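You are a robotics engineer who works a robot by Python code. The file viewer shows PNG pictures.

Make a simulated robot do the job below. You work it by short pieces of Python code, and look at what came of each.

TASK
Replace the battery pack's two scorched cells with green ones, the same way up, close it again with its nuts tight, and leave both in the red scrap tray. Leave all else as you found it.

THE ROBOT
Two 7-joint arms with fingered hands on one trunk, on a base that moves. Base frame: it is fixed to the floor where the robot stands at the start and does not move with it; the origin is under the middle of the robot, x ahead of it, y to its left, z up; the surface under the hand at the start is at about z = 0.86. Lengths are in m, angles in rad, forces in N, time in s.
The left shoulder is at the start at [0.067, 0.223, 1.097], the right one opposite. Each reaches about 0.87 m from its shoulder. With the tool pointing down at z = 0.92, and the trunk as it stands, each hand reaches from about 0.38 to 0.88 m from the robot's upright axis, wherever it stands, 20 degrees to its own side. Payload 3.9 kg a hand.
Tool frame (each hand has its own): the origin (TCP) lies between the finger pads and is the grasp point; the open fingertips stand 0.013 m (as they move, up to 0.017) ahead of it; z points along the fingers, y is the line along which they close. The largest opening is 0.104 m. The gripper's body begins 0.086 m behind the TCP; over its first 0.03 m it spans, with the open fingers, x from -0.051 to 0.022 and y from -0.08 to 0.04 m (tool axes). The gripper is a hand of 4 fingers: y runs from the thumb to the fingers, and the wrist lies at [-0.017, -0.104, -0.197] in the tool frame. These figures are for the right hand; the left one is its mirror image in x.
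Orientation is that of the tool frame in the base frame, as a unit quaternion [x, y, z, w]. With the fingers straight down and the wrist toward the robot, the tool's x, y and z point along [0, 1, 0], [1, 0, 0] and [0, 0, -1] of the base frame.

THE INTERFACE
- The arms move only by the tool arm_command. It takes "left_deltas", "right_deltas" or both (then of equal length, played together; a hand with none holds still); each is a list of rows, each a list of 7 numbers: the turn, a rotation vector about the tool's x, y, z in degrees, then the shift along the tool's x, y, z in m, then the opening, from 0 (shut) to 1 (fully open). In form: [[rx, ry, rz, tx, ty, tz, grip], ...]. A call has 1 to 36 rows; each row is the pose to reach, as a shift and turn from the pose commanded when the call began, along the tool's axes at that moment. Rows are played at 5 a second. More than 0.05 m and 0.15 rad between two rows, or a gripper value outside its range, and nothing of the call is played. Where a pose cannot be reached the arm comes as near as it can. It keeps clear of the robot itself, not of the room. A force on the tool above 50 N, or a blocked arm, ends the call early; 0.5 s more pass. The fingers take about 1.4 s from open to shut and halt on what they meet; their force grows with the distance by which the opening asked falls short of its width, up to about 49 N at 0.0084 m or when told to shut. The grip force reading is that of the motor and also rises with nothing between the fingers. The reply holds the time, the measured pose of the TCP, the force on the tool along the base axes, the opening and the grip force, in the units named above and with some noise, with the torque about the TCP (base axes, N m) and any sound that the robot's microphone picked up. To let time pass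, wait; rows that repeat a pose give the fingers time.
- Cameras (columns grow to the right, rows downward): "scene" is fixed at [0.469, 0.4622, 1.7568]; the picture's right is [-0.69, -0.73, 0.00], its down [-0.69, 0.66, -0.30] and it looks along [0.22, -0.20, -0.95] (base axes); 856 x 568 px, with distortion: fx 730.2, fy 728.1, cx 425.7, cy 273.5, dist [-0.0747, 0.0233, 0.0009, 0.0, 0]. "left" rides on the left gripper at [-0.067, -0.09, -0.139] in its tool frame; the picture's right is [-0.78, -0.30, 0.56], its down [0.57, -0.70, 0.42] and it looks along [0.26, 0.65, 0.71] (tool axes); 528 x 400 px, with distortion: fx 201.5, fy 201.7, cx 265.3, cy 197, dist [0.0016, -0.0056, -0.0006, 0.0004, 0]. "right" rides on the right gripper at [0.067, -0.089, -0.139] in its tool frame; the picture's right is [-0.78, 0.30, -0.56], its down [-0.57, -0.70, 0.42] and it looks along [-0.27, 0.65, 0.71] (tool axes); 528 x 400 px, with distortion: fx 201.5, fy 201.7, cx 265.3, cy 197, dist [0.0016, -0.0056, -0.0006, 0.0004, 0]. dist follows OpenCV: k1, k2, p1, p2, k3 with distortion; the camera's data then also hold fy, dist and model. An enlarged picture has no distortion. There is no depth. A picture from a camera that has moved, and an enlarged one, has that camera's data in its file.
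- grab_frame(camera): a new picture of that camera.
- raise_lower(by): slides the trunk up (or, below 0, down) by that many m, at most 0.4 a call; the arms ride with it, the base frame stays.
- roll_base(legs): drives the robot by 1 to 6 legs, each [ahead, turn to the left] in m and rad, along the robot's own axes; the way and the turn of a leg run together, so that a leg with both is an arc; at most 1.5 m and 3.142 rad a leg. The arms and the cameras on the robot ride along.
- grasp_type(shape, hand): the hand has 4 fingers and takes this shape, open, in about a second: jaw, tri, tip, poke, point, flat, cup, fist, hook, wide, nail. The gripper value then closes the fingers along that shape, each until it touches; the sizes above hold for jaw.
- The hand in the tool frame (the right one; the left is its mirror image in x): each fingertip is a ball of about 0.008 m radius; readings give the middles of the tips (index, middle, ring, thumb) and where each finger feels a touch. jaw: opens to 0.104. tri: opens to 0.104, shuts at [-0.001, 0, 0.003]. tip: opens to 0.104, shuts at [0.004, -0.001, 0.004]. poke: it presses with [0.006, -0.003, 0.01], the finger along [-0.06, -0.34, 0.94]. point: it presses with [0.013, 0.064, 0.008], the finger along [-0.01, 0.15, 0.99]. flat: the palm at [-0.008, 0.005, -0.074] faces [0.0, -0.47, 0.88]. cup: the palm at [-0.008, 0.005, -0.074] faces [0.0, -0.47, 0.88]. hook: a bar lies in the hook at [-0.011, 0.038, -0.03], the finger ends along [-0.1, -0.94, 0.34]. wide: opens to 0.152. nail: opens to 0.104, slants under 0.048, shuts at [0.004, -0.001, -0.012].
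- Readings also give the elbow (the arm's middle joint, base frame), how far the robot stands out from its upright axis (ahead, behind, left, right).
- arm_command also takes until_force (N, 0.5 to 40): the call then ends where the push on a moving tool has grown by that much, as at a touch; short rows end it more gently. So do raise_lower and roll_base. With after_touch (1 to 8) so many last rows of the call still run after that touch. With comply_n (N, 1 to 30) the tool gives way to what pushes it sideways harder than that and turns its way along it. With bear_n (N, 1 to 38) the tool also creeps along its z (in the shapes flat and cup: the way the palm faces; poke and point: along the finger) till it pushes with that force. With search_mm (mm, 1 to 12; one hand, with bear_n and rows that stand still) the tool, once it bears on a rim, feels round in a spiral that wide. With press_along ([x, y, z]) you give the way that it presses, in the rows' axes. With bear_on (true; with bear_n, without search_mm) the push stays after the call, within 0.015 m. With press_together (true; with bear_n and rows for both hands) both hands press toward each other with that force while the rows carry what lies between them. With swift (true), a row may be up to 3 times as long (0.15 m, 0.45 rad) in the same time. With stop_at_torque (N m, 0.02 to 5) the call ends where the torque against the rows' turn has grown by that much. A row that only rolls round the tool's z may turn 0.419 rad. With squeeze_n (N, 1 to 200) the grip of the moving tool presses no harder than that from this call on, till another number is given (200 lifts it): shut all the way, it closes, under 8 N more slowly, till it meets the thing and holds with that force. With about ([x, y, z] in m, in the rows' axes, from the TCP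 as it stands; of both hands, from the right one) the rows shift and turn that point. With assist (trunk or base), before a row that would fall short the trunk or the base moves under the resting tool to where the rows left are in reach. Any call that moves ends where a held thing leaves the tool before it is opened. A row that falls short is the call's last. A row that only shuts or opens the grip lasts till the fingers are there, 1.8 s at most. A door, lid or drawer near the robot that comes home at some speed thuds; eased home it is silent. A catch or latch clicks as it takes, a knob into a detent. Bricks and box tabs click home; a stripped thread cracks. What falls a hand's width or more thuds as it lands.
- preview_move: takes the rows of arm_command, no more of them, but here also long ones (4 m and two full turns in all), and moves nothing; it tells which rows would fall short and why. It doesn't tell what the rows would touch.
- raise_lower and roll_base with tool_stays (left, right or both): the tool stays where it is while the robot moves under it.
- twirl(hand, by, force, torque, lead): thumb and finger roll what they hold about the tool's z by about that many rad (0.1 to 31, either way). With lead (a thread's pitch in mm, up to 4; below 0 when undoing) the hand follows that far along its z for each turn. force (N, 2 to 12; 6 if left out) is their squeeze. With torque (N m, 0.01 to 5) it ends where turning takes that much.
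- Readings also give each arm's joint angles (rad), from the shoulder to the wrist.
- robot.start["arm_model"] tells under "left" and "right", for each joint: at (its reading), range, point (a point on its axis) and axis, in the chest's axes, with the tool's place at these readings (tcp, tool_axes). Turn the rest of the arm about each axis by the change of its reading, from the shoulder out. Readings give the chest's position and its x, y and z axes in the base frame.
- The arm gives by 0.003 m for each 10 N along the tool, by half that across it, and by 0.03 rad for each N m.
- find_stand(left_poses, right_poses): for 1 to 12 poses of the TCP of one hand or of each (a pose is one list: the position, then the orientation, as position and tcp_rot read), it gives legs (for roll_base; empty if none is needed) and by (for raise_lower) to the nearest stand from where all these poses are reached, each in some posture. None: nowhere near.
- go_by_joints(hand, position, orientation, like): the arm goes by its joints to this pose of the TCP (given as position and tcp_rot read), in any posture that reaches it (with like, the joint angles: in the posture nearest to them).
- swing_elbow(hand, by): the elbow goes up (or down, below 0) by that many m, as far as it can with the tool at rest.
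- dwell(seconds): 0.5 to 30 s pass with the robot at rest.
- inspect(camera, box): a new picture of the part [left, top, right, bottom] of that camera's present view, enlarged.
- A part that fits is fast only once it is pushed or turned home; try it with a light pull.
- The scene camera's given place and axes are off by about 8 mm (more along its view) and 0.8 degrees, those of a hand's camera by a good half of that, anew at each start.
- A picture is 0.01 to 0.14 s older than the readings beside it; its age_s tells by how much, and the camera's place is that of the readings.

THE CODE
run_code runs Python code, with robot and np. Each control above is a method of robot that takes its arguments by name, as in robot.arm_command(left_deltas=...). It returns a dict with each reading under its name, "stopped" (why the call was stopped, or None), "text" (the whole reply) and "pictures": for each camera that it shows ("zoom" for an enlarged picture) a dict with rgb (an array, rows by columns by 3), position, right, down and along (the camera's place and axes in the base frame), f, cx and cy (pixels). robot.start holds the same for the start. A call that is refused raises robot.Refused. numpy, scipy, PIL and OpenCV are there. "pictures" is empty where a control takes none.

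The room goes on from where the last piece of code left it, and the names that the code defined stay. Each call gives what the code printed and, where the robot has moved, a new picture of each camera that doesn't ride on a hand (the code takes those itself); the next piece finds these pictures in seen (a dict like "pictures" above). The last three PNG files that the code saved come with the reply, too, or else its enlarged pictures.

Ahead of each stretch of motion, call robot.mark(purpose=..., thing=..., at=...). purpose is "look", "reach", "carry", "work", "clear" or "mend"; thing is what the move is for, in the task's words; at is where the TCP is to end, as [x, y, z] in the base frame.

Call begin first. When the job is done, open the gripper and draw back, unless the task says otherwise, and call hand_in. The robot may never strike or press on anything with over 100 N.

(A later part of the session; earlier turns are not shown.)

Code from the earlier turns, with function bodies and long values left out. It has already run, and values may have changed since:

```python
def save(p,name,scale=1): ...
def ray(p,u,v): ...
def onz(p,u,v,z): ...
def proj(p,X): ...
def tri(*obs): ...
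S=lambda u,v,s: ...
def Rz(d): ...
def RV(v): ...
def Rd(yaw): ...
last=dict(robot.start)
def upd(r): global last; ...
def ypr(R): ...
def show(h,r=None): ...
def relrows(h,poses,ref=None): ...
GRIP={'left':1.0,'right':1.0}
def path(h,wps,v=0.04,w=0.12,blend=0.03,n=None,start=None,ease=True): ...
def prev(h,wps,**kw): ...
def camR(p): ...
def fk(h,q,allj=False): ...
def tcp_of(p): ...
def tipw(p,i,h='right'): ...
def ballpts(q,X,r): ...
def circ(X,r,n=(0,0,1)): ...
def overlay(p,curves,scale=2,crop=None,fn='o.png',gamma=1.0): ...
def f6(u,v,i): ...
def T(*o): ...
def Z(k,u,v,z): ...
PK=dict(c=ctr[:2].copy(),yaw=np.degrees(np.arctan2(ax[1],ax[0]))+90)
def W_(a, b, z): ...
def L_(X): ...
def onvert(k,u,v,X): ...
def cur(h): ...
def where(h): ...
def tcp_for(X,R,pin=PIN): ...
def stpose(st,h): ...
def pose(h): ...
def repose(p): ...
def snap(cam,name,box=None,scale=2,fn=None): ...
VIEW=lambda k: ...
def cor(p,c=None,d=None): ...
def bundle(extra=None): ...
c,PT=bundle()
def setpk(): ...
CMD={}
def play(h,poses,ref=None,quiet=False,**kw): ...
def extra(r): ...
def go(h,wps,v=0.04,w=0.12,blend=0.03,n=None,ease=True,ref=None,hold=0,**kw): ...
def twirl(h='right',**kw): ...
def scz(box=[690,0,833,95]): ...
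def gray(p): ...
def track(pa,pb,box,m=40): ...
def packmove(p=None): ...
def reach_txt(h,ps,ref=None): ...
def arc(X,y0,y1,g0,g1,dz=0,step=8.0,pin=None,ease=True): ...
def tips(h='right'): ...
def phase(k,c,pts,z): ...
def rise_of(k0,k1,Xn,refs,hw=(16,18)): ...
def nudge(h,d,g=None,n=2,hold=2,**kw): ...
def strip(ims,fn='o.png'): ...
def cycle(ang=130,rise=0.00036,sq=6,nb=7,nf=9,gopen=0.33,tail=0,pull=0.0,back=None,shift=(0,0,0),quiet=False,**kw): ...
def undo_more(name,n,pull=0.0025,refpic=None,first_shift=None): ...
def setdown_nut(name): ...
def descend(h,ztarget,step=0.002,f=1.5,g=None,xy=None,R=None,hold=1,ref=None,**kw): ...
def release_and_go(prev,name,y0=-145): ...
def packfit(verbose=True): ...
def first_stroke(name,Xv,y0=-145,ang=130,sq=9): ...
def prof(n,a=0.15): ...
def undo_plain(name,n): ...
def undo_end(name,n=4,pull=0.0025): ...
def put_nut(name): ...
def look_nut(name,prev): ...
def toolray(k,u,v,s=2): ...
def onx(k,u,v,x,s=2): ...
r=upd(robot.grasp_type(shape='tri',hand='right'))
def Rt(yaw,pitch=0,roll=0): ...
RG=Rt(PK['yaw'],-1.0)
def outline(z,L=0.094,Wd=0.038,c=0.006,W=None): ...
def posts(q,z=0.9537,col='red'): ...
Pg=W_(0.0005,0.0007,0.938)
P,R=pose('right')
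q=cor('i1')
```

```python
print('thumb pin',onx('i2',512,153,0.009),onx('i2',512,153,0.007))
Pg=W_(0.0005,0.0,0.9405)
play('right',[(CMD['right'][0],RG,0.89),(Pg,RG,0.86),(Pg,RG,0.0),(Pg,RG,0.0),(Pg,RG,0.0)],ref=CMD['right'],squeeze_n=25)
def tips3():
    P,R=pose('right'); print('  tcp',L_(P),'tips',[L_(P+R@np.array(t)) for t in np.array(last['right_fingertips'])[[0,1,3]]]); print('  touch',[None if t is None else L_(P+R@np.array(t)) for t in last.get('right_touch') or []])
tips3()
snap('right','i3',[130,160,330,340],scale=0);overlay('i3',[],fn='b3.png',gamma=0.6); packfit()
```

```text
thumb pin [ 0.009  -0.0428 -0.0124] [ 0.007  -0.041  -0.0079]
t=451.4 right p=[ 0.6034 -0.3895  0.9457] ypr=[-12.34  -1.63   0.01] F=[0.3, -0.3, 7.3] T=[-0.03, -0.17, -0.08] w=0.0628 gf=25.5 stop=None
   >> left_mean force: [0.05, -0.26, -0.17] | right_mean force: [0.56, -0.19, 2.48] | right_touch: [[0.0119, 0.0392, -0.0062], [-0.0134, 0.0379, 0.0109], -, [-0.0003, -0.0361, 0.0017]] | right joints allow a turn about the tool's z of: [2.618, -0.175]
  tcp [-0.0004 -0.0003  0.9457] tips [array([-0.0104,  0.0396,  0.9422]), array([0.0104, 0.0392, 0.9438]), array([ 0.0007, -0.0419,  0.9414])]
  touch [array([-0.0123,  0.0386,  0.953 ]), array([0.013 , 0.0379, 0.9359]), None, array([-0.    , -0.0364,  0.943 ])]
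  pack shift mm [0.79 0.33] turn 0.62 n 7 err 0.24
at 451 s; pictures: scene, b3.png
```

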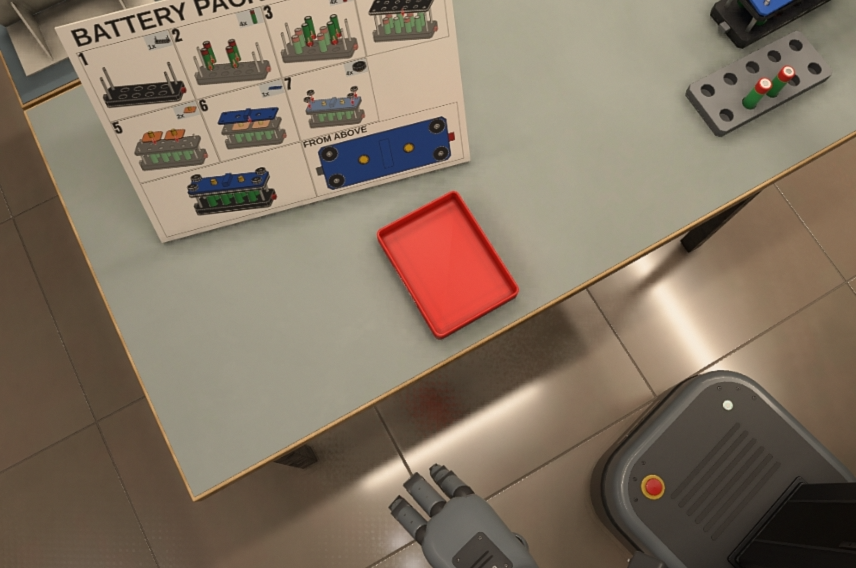

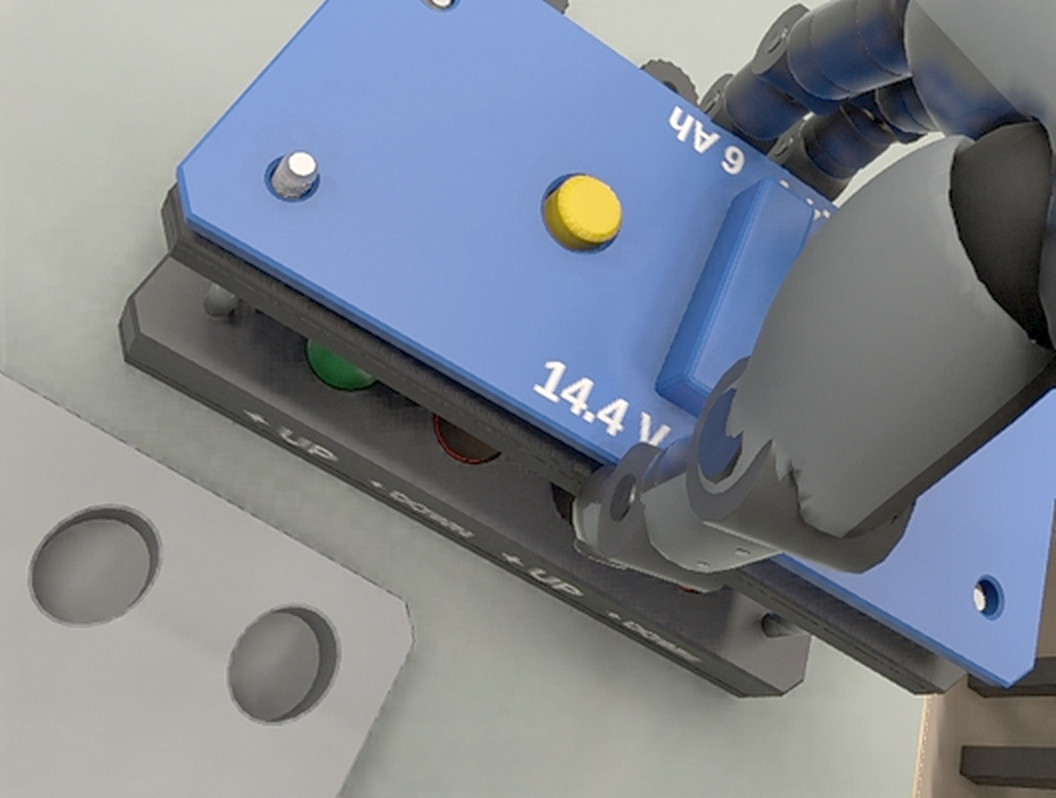

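```python
robot.mark(purpose='mend',thing='lid',at=list(map(float,Pg)))
Pc,Rc=CMD['right']
play('right',[(Pc,Rc,g) for g in (0.63,0.66,0.69,0.72,0.76,0.82,0.92)],ref=CMD['right'],squeeze_n=8); tips3()
snap('right','i4',[130,160,330,340],scale=0);q=cor('i4');overlay('i4',[(q,outline(0.9438),'red')]+posts(q),fn='b3.png',gamma=0.6); packfit()
```

```text
t=454.4 right p=[ 0.6036 -0.3897  0.9455] ypr=[-12.34  -1.63   0.01] F=[0.1, -0.6, 0.8] T=[0.01, -0.03, -0.02] w=0.0934 gf=0.0 stop=None
   >> left_mean force: [-0.03, -0.1, -0.03] | right_mean force: [-0.21, -0.03, -0.1] | right joints allow a turn about the tool's z of: [2.618, -0.175]
  tcp [-0.0002 -0.0002  0.9455] tips [array([-0.0123,  0.0553,  0.9429]), array([0.0109, 0.055 , 0.9426]), array([ 0.0007, -0.0571,  0.942 ])]
  touch []
  pack shift mm [0.79 0.33] turn 0.62 n 7 err 0.24
at 454 s; pictures: scene, b3.png
```

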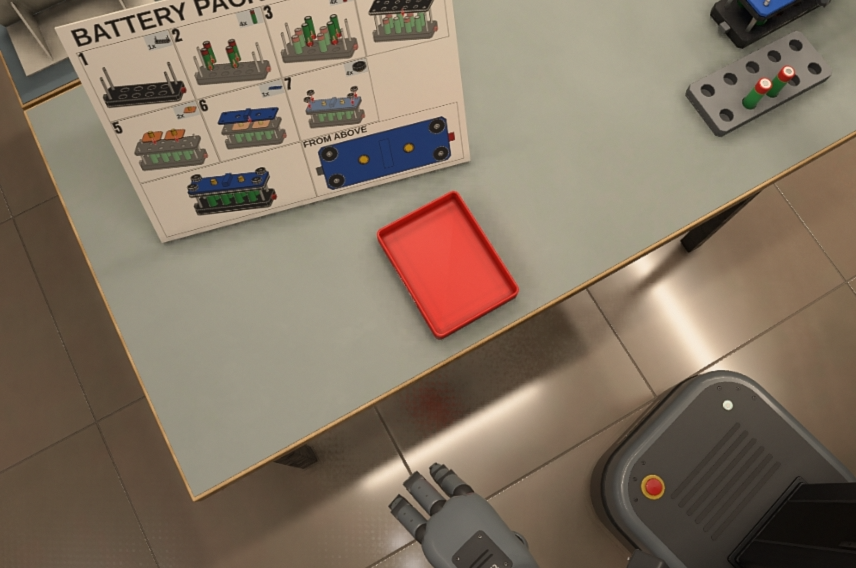

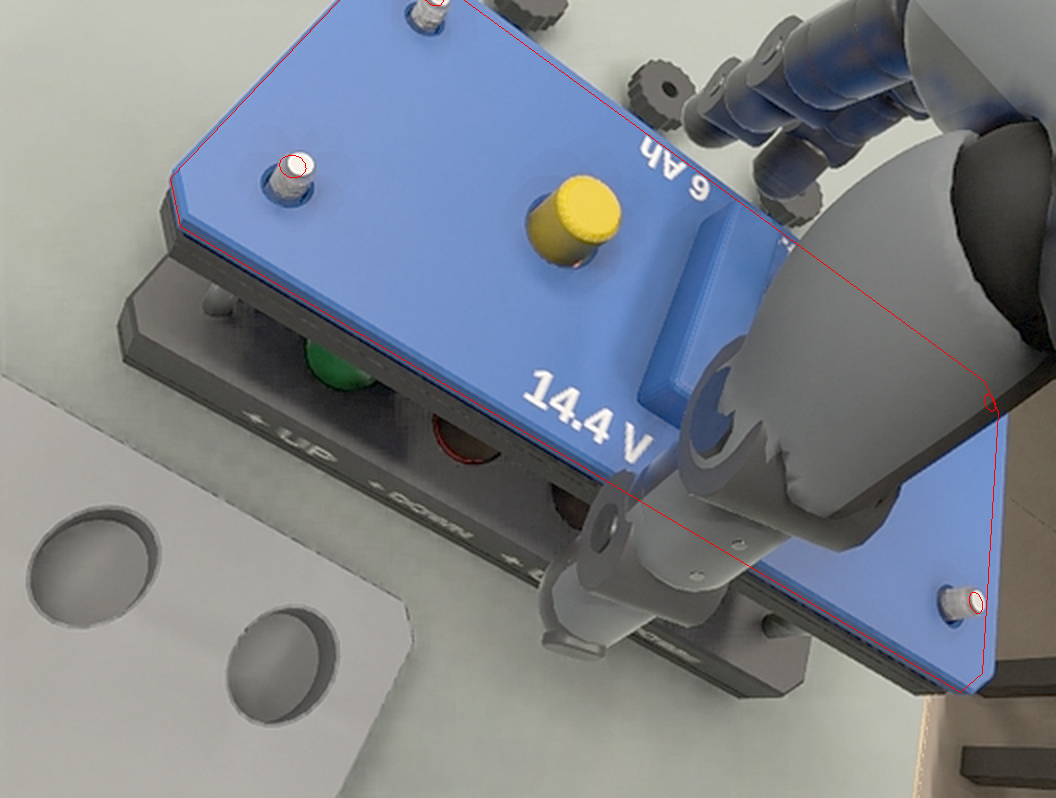

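```python
print([L_(Z('a2l',u,v,0.9585)) for u,v in((797,38),(884,18),(941,290),(850,325))])
YL=PK['yaw']-8.7; RL=Rd(YL); PINL=np.array([0.0048,-0.0005,0.0033])
Pl=tcp_for(W_(0,0,0.9543),RL,PINL)
robot.mark(purpose='reach',thing='lid handle',at=list(map(float,Pl)))
go('right',[(Pl+[0,0,0.012],RL,0.92)],n=3)
r=upd(robot.grasp_type(shape='tip',hand='right')); GRIP['right']=1.0
go('right',[(Pl+[0,0,0.004],RL,0.66),(Pl,RL,0.56)],n=4,hold=1); tips(); tips3()
snap('right','j0',[130,160,330,340],scale=0);q=cor('j0');overlay('j0',[(q,outline(0.9438),'red'),(q,outline(0.9585,0.007,0.023,0.0005),'red')]+posts(q),fn='b3.png',gamma=0.6);
```

```text
[array([-0.0055,  0.0218,  0.9585]), array([0.0071, 0.0218, 0.9585]), array([ 0.0063, -0.0237,  0.9585]), array([-0.0064, -0.0237,  0.9585])]
t=455.5 right p=[ 0.602  -0.3955  0.964 ] ypr=[-20.78   0.38  -0.15] F=[0.0, 0.1, -1.0] T=[0.01, 0.02, -0.03] w=0.0936 gf=0.1 stop=None
   >> right joints allow a turn about the tool's z of: [2.269, -0.349]
t=458.0 right p=[ 0.6019 -0.3938  0.9575] ypr=[-20.78   0.38  -0.15] F=[-0.5, -0.3, 0.3] T=[0.03, 0.0, 0.02] w=0.0563 gf=0.1 stop=None
   >> right joints allow a turn about the tool's z of: [2.269, -0.349]
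   tips [0.0093 0.0329 0.0041] [-0.0001 -0.037   0.0029] dist 0.0705 mid [ 0.0046 -0.002   0.0035] touch None
  tcp [ 0.0041 -0.001   0.9575] tips [array([-0.0002,  0.0329,  0.9532]), array([ 0.0148, -0.0053,  1.0032]), array([-0.0012, -0.0376,  0.9548])]
  touch []
at 458 s; pictures: scene, b3.png
```

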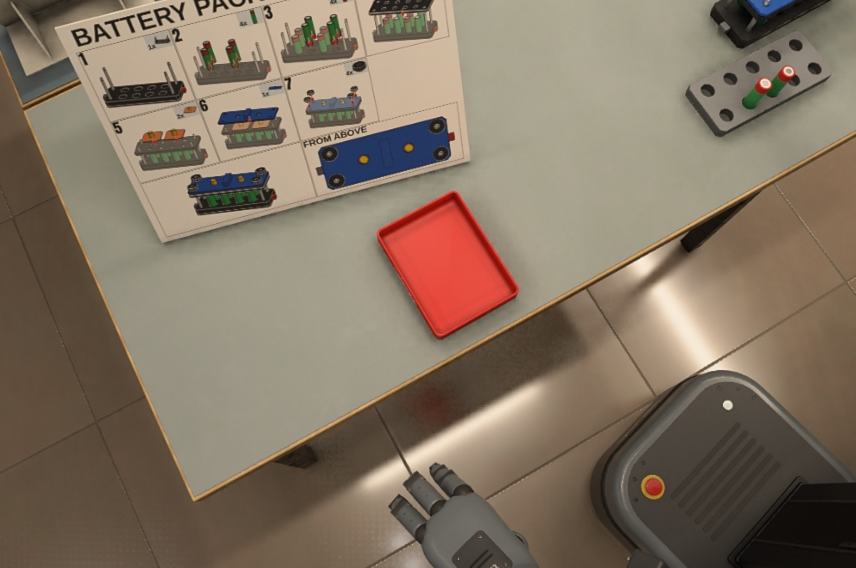

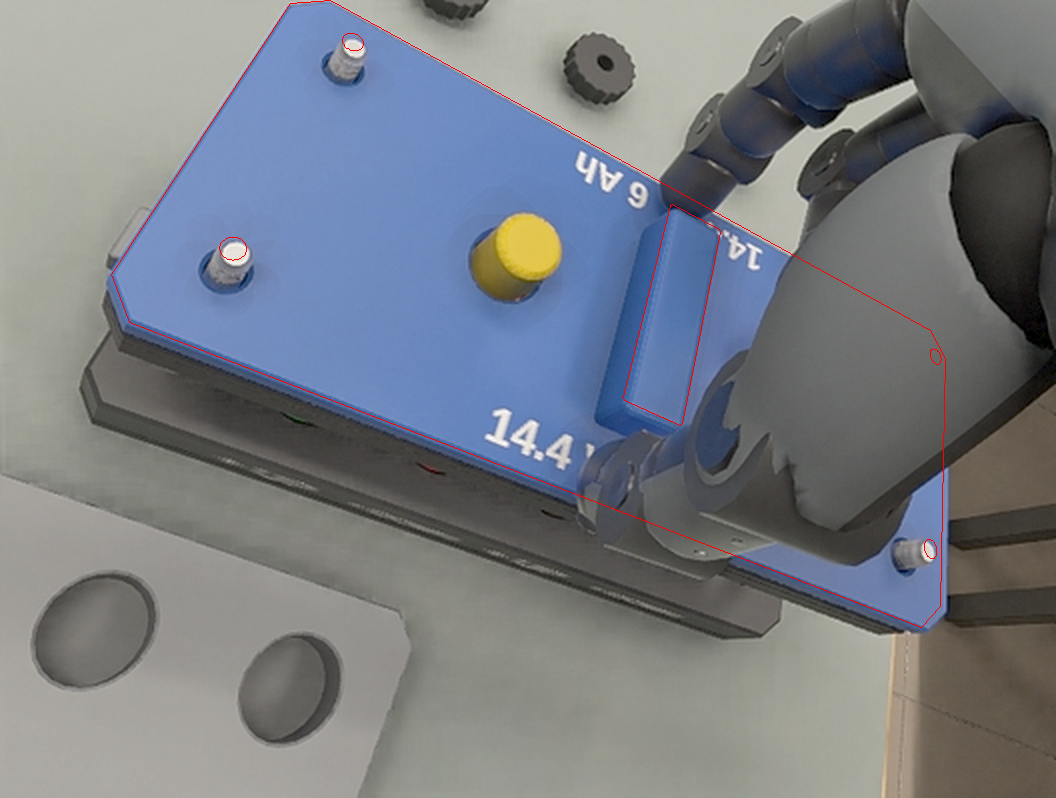

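```python
P,R=pose('right'); Pl2=P+Rz(PK['yaw'])@np.array([0.001,-0.0005,0])
play('right',[(Pl2,R,0.50),(Pl2,R,0.0),(Pl2,R,0.0)],squeeze_n=10); tips(); tips3()
LIDGRIP=(pose('right'),np.array(last['right_fingertips']),dict(PK))
snap('right','j1',[130,160,330,340],scale=0)
robot.mark(purpose='carry',thing='lid',at=list(map(float,W_(-0.26,0.135,0.885))))
P,R=CMD['right']
play('right',[(P+[0,0,z],R,0.0) for z in (0.002,0.006,0.011,0.017,0.024,0.03)],ref=(P,R),until_force=5); tips()
snap('right','j2',[130,160,330,340],scale=0);overlay('j2',[],fn='b3.png',gamma=0.6); packfit()
```

```text
t=459.7 right p=[ 0.6051 -0.3954  0.9579] ypr=[-20.94   0.38  -0.15] F=[0.3, 0.1, 1.0] T=[-0.04, 0.01, -0.04] w=0.0429 gf=10.2 stop=None
   >> left_mean force: [-0.11, -0.08, -0.04] | right_mean force: [0.62, 0.24, -0.11] | right_touch: [[0.0078, 0.0223, 0.0035], -, -, [0.0007, -0.0266, 0.0019]] | right joints allow a turn about the tool's z of: [2.269, -0.349]
   tips [0.0093 0.0275 0.0038] [-0.0003 -0.0321  0.0032] dist 0.0604 mid [ 0.0045 -0.0023  0.0035] touch [[0.0078, 0.0223, 0.0035], None, None, [0.0007, -0.0266, 0.0019]]
  tcp [0.005  0.0025 0.9579] tips [array([-0.    ,  0.031 ,  0.9539]), array([ 0.0153, -0.002 ,  1.0102]), array([ 0.0005, -0.0293,  0.9549])]
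  touch [array([0.0007, 0.0257, 0.9542]), None, None, array([ 0.0004, -0.0237,  0.9562])]
t=461.4 right p=[ 0.6028 -0.3937  0.9884] ypr=[-20.78   0.38  -0.15] F=[0.2, 0.4, -1.1] T=[-0.01, 0.01, 0.04] w=0.0427 gf=10.5 stop=None
   >> right_touch: [[0.0079, 0.0216, 0.0045], -, -, [0.0017, -0.0261, 0.003]] | right joints allow a turn about the tool's z of: [2.269, -0.349]
   tips [0.0093 0.0275 0.0038] [-0.0003 -0.0321  0.0032] dist 0.0604 mid [ 0.0045 -0.0023  0.0035] touch [[0.0079, 0.0216, 0.0045], None, None, [0.0017, -0.0261, 0.003]]
  pack shift mm [0.79 0.34] turn 0.62 n 7 err 0.25
at 461 s; pictures: scene, b3.png
```

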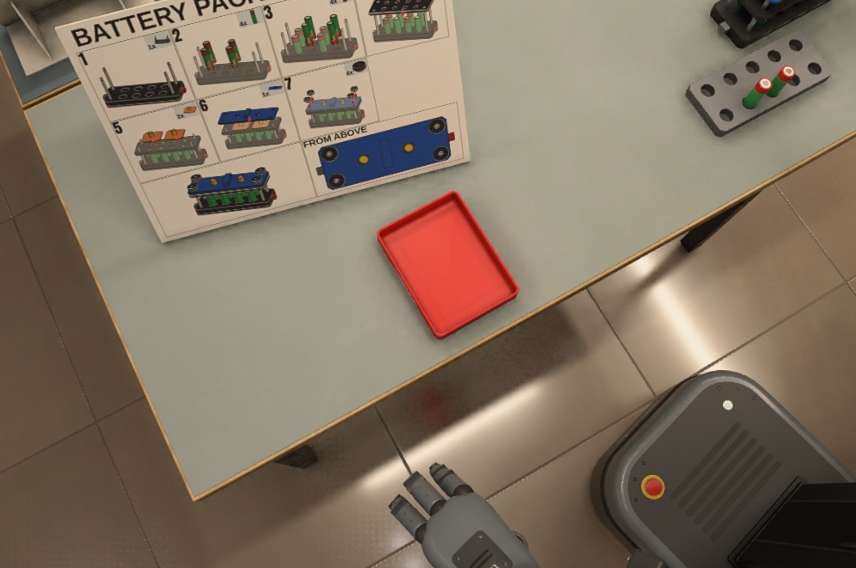

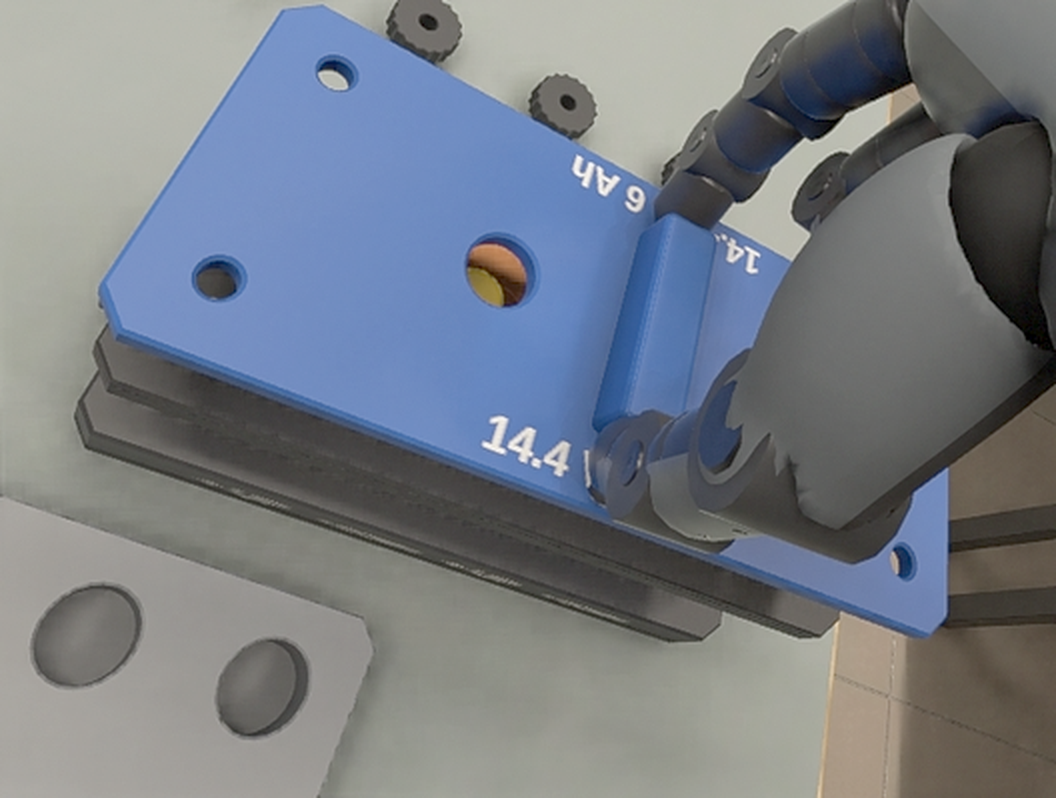

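```python
P,R=pose('right'); R=RL
Xl=tcp_for(W_(-0.26,0.135,0.8787),R,PINL)
wps=[([*(0.25*P[:2]+0.75*Xl[:2]),0.992],R,0),([*Xl[:2],0.94],R,0),(Xl+[0,0,0.009],R,0)]
print(reach_txt('right',path('right',wps,v=0.035,blend=0.04)))
go('right',wps,v=0.035,blend=0.04); tips()
descend('right',0.879,step=0.002,hold=2); tips()
snap('right','j3',[130,160,330,340],scale=0);overlay('j3',[],fn='b3.png',gamma=0.6);
```

```text
every row is in reach
t=464.6 right p=[ 0.7921 -0.1715  0.8926] ypr=[-21.35  -0.22   0.12] F=[0.4, 0.1, -0.2] T=[-0.03, -0.01, -0.02] w=0.0423 gf=10.3 stop=None
   >> right_touch: [[0.008, 0.0221, 0.0038], -, -, [0.0015, -0.0261, 0.0038]] | right joints allow a turn about the tool's z of: [0.524, -0.349]
   tips [0.0095 0.026  0.0042] [-0.0003 -0.0321  0.0032] dist 0.0589 mid [ 0.0046 -0.003   0.0037] touch [[0.008, 0.0221, 0.0038], None, None, [0.0015, -0.0261, 0.0038]]
t=466.7 right p=[ 0.7923 -0.1714  0.8783] ypr=[-21.35  -0.06   0.09] F=[0.4, -0.2, 0.1] T=[0.0, 0.04, 0.01] w=0.0423 gf=10.1 stop=stopped in row 8 (right hand): the force on the tool changed by as much as was asked; the commanded pose now lies on the row's line, as far along as the tool got
   >> right_touch: [[0.008, 0.0218, 0.0043], -, -, [0.0005, -0.0263, 0.0031]] | right joints allow a turn about the tool's z of: [0.349, -0.349] | stopped in row 8 (right hand): the force on the tool changed by as much as was asked; the commanded pose now lies on the row's line, as far along as the tool got
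   tips [0.0095 0.026  0.0042] [-0.0003 -0.0321  0.0032] dist 0.0589 mid [ 0.0046 -0.003   0.0037] touch [[0.008, 0.0218, 0.0043], None, None, [0.0005, -0.0263, 0.0031]]
at 467 s; pictures: scene, b3.png
```

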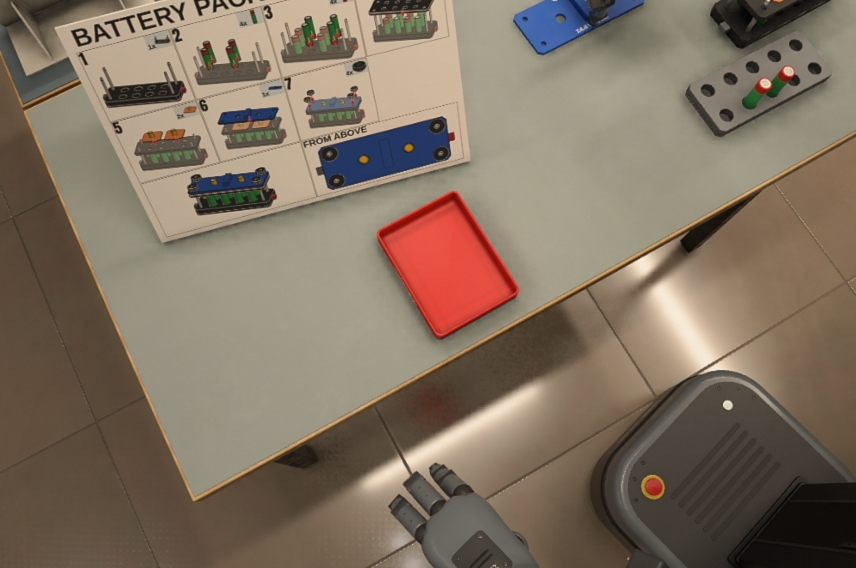

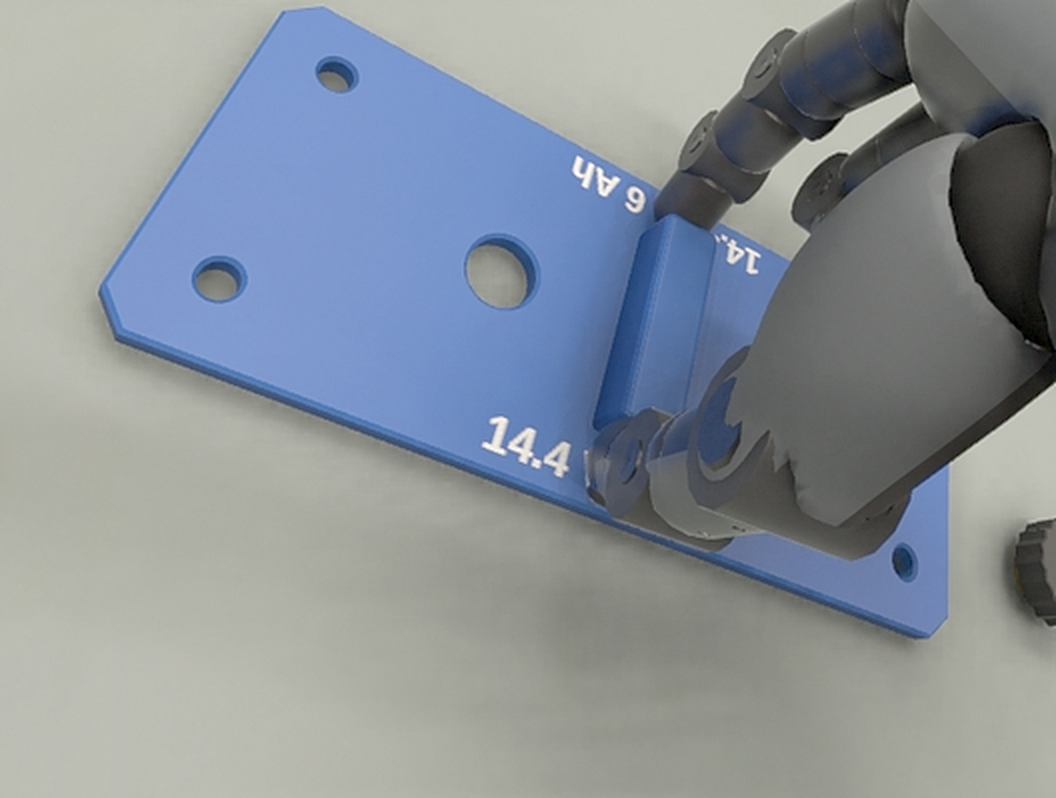

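```python
P,R=pose('right'); LIDAT=(P.copy(),R.copy())
robot.mark(purpose='clear',thing='lid',at=list(map(float,P+[0,0,0.04])))
play('right',[(P,R,0.6),(P+[0,0,0.01],R,0.6),(P+[0,0,0.035],R,0.62)],ref=(P,R))
snap('right','j4',[110,160,330,340],scale=0);overlay('j4',[],fn='b2.png',gamma=0.6)
robot.mark(purpose='reach',thing='holder plate with bus plates',at=list(map(float,W_(0,0,0.9385))))
go('right',[([*P[:2],0.99],R,0.75),(W_(0,0,1.0),Rt(PK['yaw']),0.95),(W_(0,0,0.985),Rt(PK['yaw']),1.0)],blend=0.03,hold=1)
snap('right','k0',[90,170,354,370],scale=0);q=cor('k0');overlay('k0',[(q,outline(0.937),'red')]+posts(q),fn='b3.png',gamma=0.6);
```

```text
t=468.7 right p=[ 0.792  -0.1702  0.9143] ypr=[-21.35  -0.22   0.12] F=[0.1, -0.6, 0.2] T=[0.0, 0.0, -0.01] w=0.0662 gf=0.1 stop=None
   >> right joints allow a turn about the tool's z of: [0.524, -0.349]
t=471.7 right p=[ 0.6058 -0.3919  0.9858] ypr=[-12.18  -0.11  -0.23] F=[0.1, -0.2, -0.2] T=[-0.03, 0.0, 0.0] w=0.0954 gf=0.1 stop=None
   >> right joints allow a turn about the tool's z of: [2.443, -0.175]
at 472 s; pictures: scene, b2.png, b3.png
```

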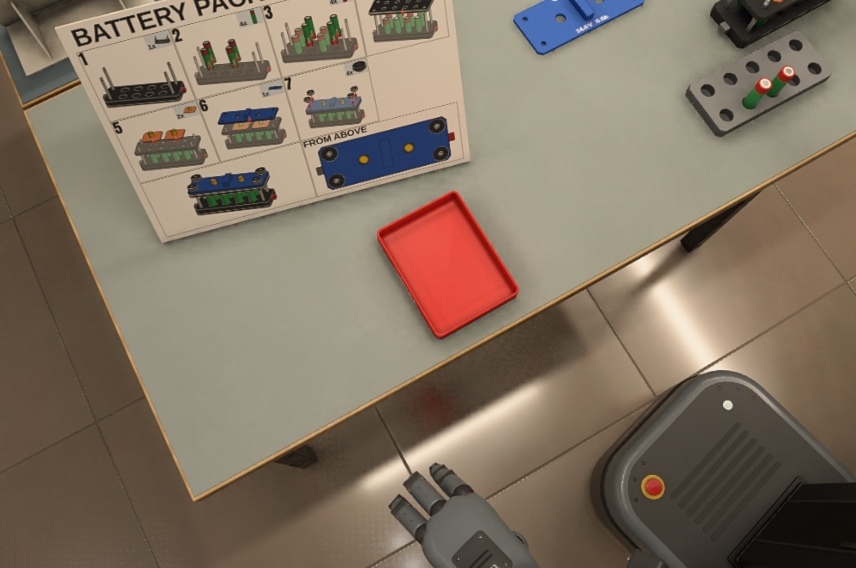

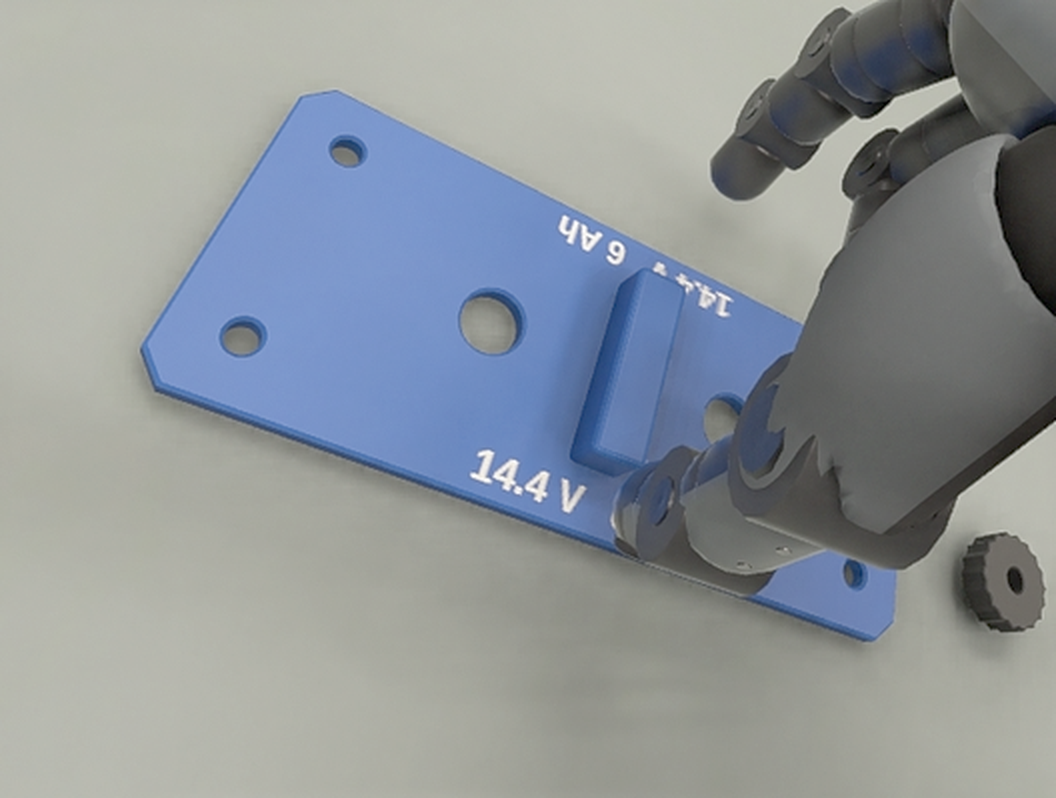

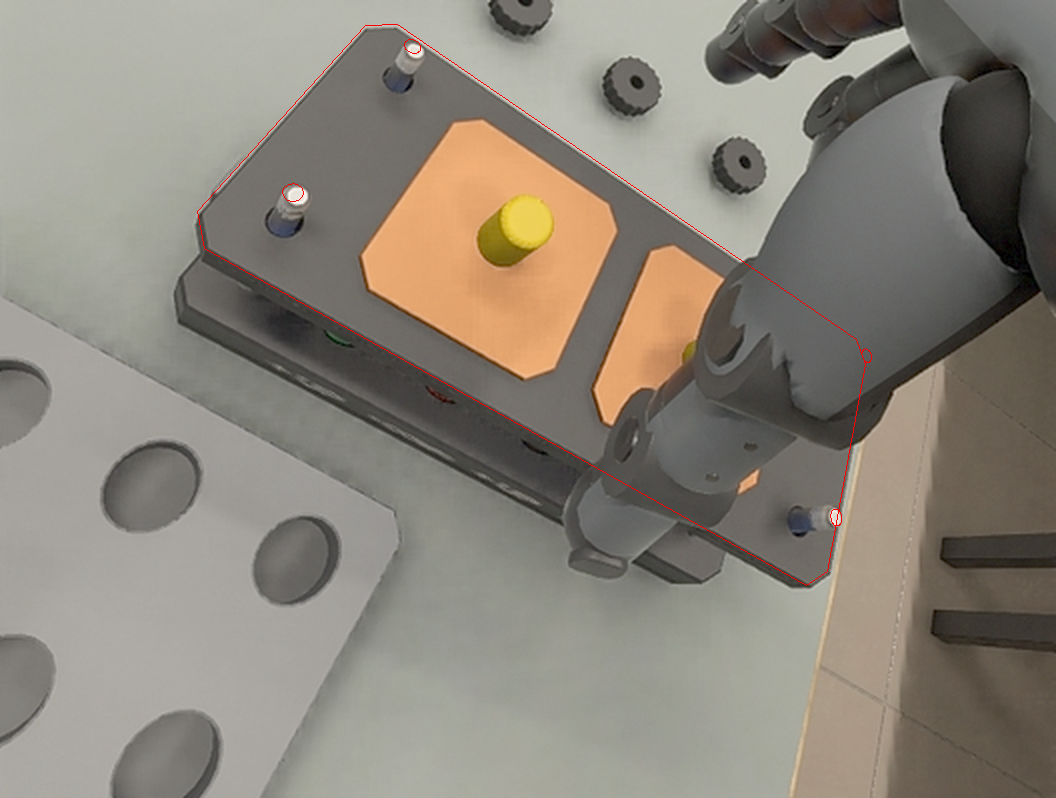

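```python
snap('right','k1',[160,185,270,275],scale=0)
r=upd(robot.grasp_type(shape='tri',hand='right')); GRIP['right']=1.0
RG=Rt(PK['yaw'],-0.8); Pg=W_(0.0005,0.0005,0.9392)
go('right',[(Pg+[0,0,0.015],RG,0.95),(Pg,RG,0.87)],n=6,blend=0.004,hold=1); tips3()
P,R=pose('right')
play('right',[(Pg,RG,0.82),(Pg,RG,0.0),(Pg,RG,0.0),(Pg,RG,0.0)],squeeze_n=10); tips3()
snap('right','k2',[130,160,330,340],scale=0);overlay('k2',[],fn='b3.png',gamma=0.6);overlay('k1',[],fn='b2.png',gamma=0.7);
```

```text
t=476.5 right p=[ 0.6026 -0.3897  0.9393] ypr=[-12.34  -0.39   0.12] F=[0.1, 1.1, 0.5] T=[0.0, 0.0, 0.03] w=0.0887 gf=0.0 stop=None
   >> right joints allow a turn about the tool's z of: [2.618, -0.175]
  tcp [-0.     -0.0012  0.9393] tips [array([-0.0125,  0.0512,  0.9355]), array([0.0109, 0.0523, 0.9357]), array([ 0.0001, -0.0555,  0.9357])]
  touch []
t=478.4 right p=[ 0.6037 -0.3918  0.9395] ypr=[-12.34  -0.73  -0.  ] F=[0.0, 0.0, -0.5] T=[0.0, 0.02, 0.02] w=0.0731 gf=10.3 stop=None
   >> left_mean force: [0.03, 0.02, -0.22] | right_mean force: [0.02, 0.17, 0.21] | right_touch: [[0.0112, 0.0391, 0.0043], [-0.0114, 0.0383, 0.0038], -, [-0.0003, -0.0374, 0.0022]] | right joints allow a turn about the tool's z of: [2.618, -0.175]
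  tcp [0.0018 0.0003 0.9395] tips [array([-0.0088,  0.0432,  0.9358]), array([0.0129, 0.0438, 0.9359]), array([ 0.0016, -0.0435,  0.9362])]
  touch [array([-0.0094,  0.0395,  0.9357]), array([0.0132, 0.0387, 0.9362]), None, array([ 0.0021, -0.037 ,  0.9368])]
at 478 s; pictures: scene, b3.png, b2.png
```

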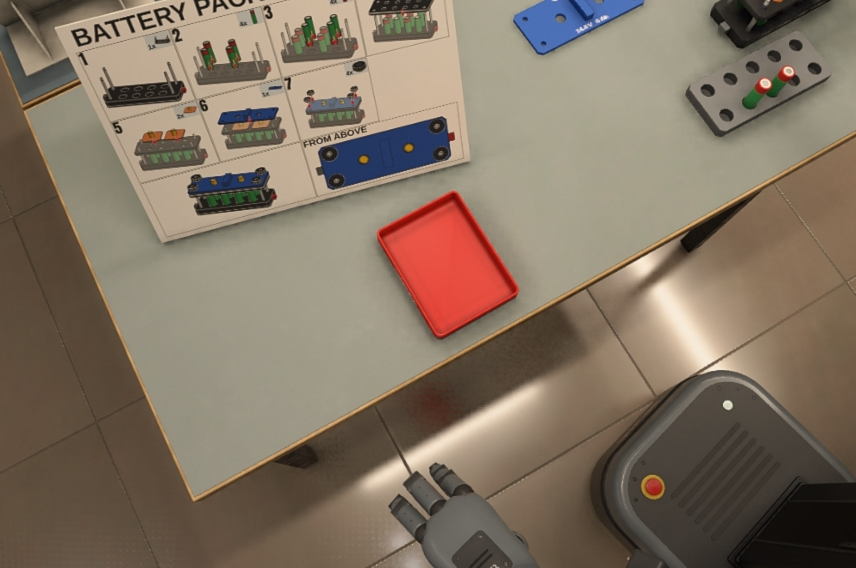

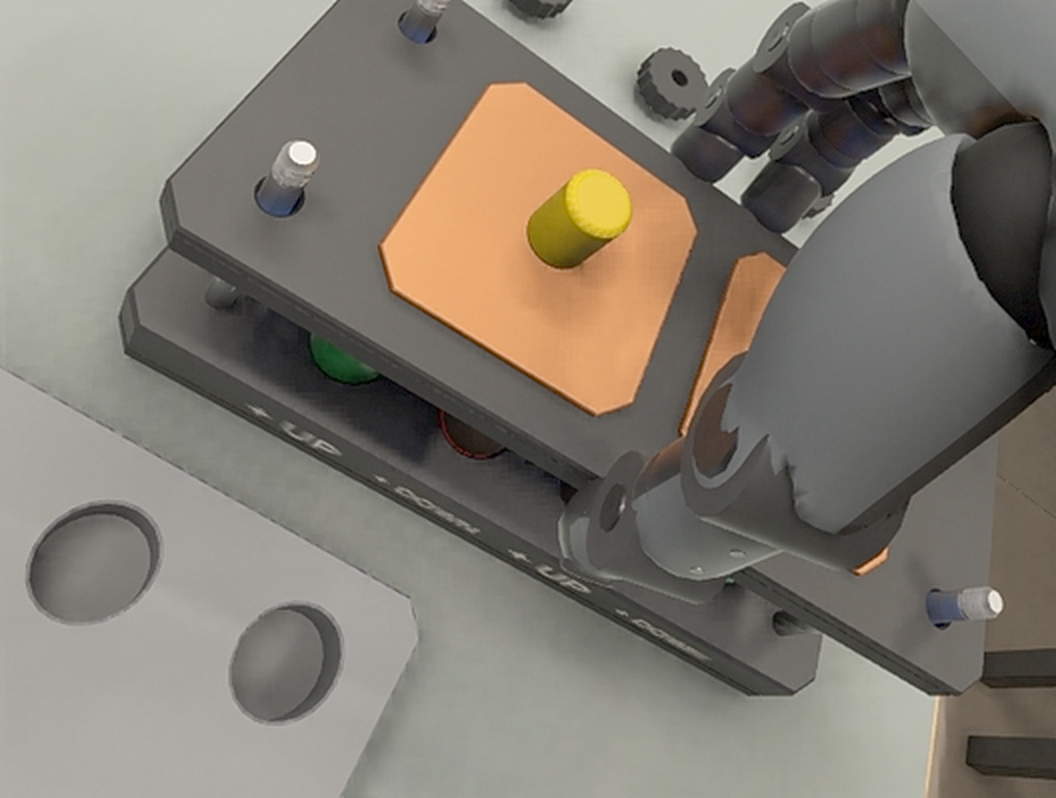

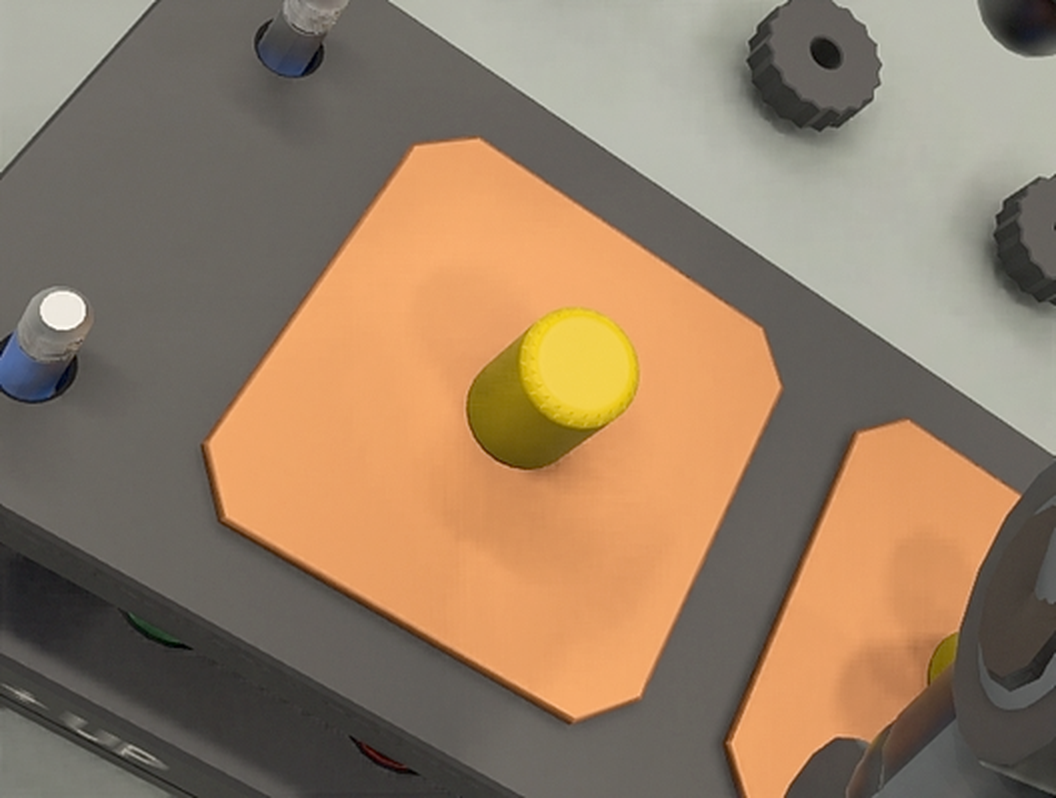

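```python
HOLDGRIP=(pose('right'),np.array(last['right_fingertips']),dict(PK),CMD['right'])
robot.mark(purpose='carry',thing='holder plate with bus plates',at=list(map(float,W_(-0.24,0.01,0.875))))
P,R=CMD['right']
play('right',[(P+[0,0,z],R,0.0) for z in (0.001,0.003,0.006,0.009,0.013,0.017,0.021,0.026,0.031,0.036,0.04)],ref=(P,R),until_force=5); tips3()
snap('right','k3',[130,160,330,340],scale=0);overlay('k3',[],fn='b3.png',gamma=0.6); 
p=scz();save(p,'z1.png',1.2); packfit()
```

```text
t=480.0 right p=[ 0.6031 -0.3895  0.9524] ypr=[-12.18  -1.06   0.03] F=[-2.6, 0.0, 4.5] T=[0.0, -0.12, -0.03] w=0.0415 gf=9.8 stop=stopped in row 6 (right hand): the held thing left the tool; the commanded pose is now the measured one
   >> right_touch: [[0.0135, 0.029, 0.0124], [-0.0106, 0.0238, 0.0109], -, [0.0002, -0.0212, 0.0042]] | right joints allow a turn about the tool's z of: [2.618, -0.175] | stopped in row 6 (right hand): the held thing left the tool; the commanded pose is now the measured one
  tcp [-0.0003 -0.0007  0.9524] tips [array([-0.0093,  0.0284,  0.9489]), array([0.0104, 0.0247, 0.9508]), array([ 0.0002, -0.028 ,  0.9495])]
  touch [array([-0.0139,  0.0285,  0.9405]), array([0.0102, 0.0233, 0.9419]), None, array([-0.0004, -0.0219,  0.9478])]
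  pack shift mm [2.07 0.07] turn 0.76 n 7 err 0.11
at 481 s; pictures: scene, b3.png, z1.png
```

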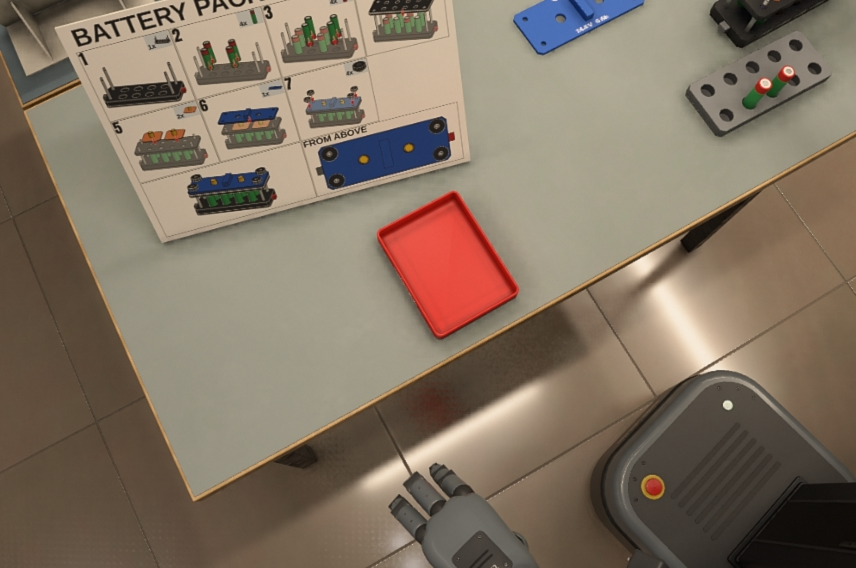

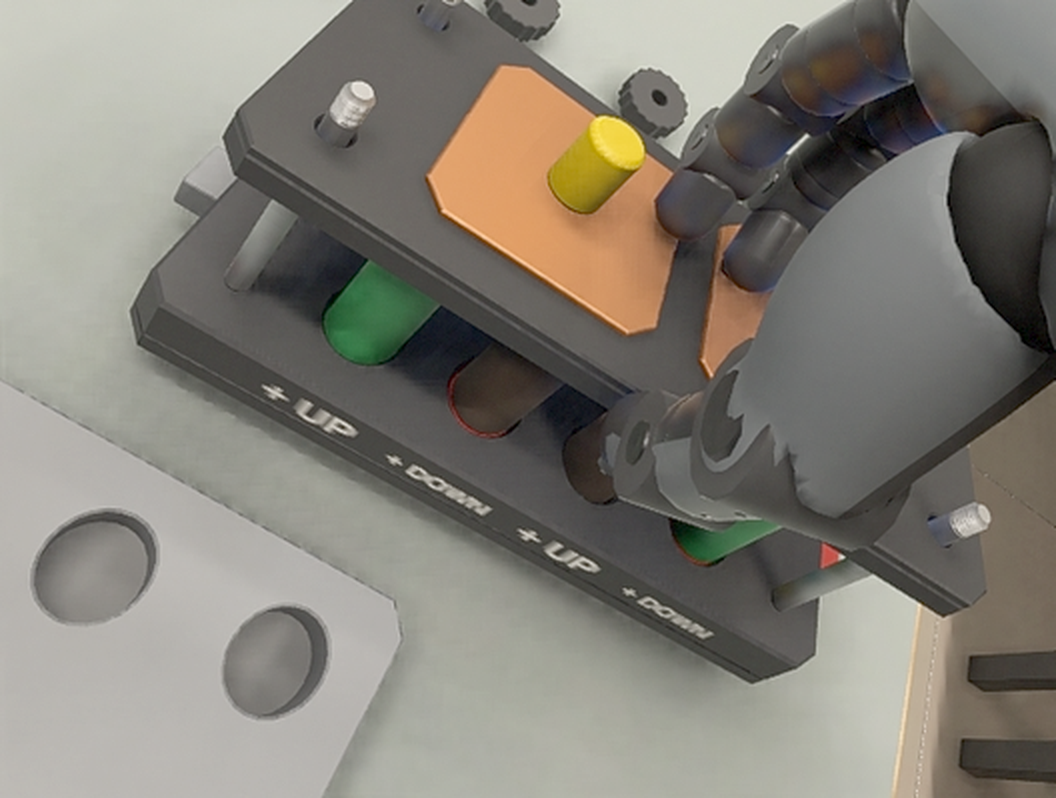

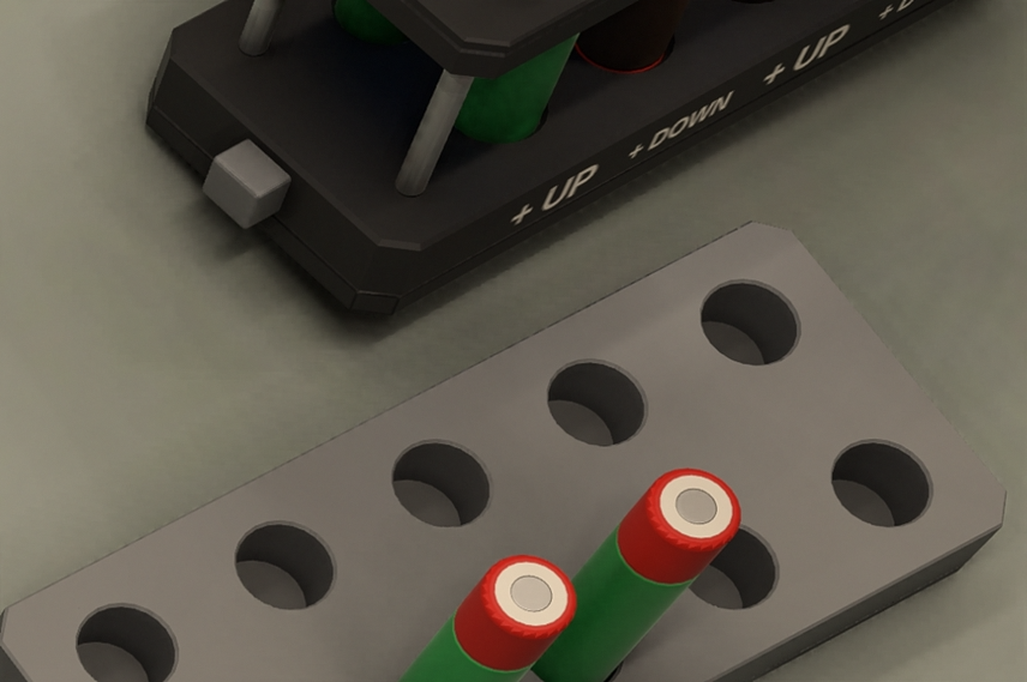

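```python
P,R=pose('right')
robot.mark(purpose='mend',thing='battery pack',at=list(map(float,P)))
gs=np.r_[np.arange(0.44,0.78,0.032),0.84,0.92]
play('right',[(P+[0,0,0.0001*i],R,float(g)) for i,g in enumerate(gs)],ref=(P,R),squeeze_n=10); tips3()
packfit()
snap('right','k4',[110,160,330,340],scale=0);q=cor('k4');overlay('k4',[(q,outline(0.937),'red')]+posts(q)+[(q,circ(PT[n],0.007),'red') for n in('k1','k2')],fn='b3.png',gamma=0.6);
p=scz();save(p,'z1.png',1.2)
```

```text
t=486.6 right p=[ 0.6025 -0.3906  0.95  ] ypr=[-12.34  -0.64   0.07] F=[-0.2, 0.2, -0.7] T=[0.01, 0.04, -0.01] w=0.0943 gf=0.1 stop=None
   >> right joints allow a turn about the tool's z of: [2.618, -0.175]
  tcp [ 0.0009 -0.0024  0.95  ] tips [array([-0.0104,  0.0533,  0.9476]), array([0.0127, 0.0533, 0.9465]), array([ 0.0003, -0.0595,  0.9477])]
  touch []
  pack shift mm [2.07 0.07] turn 0.76 n 7 err 0.11
at 487 s; pictures: scene, b3.png, z1.png
```

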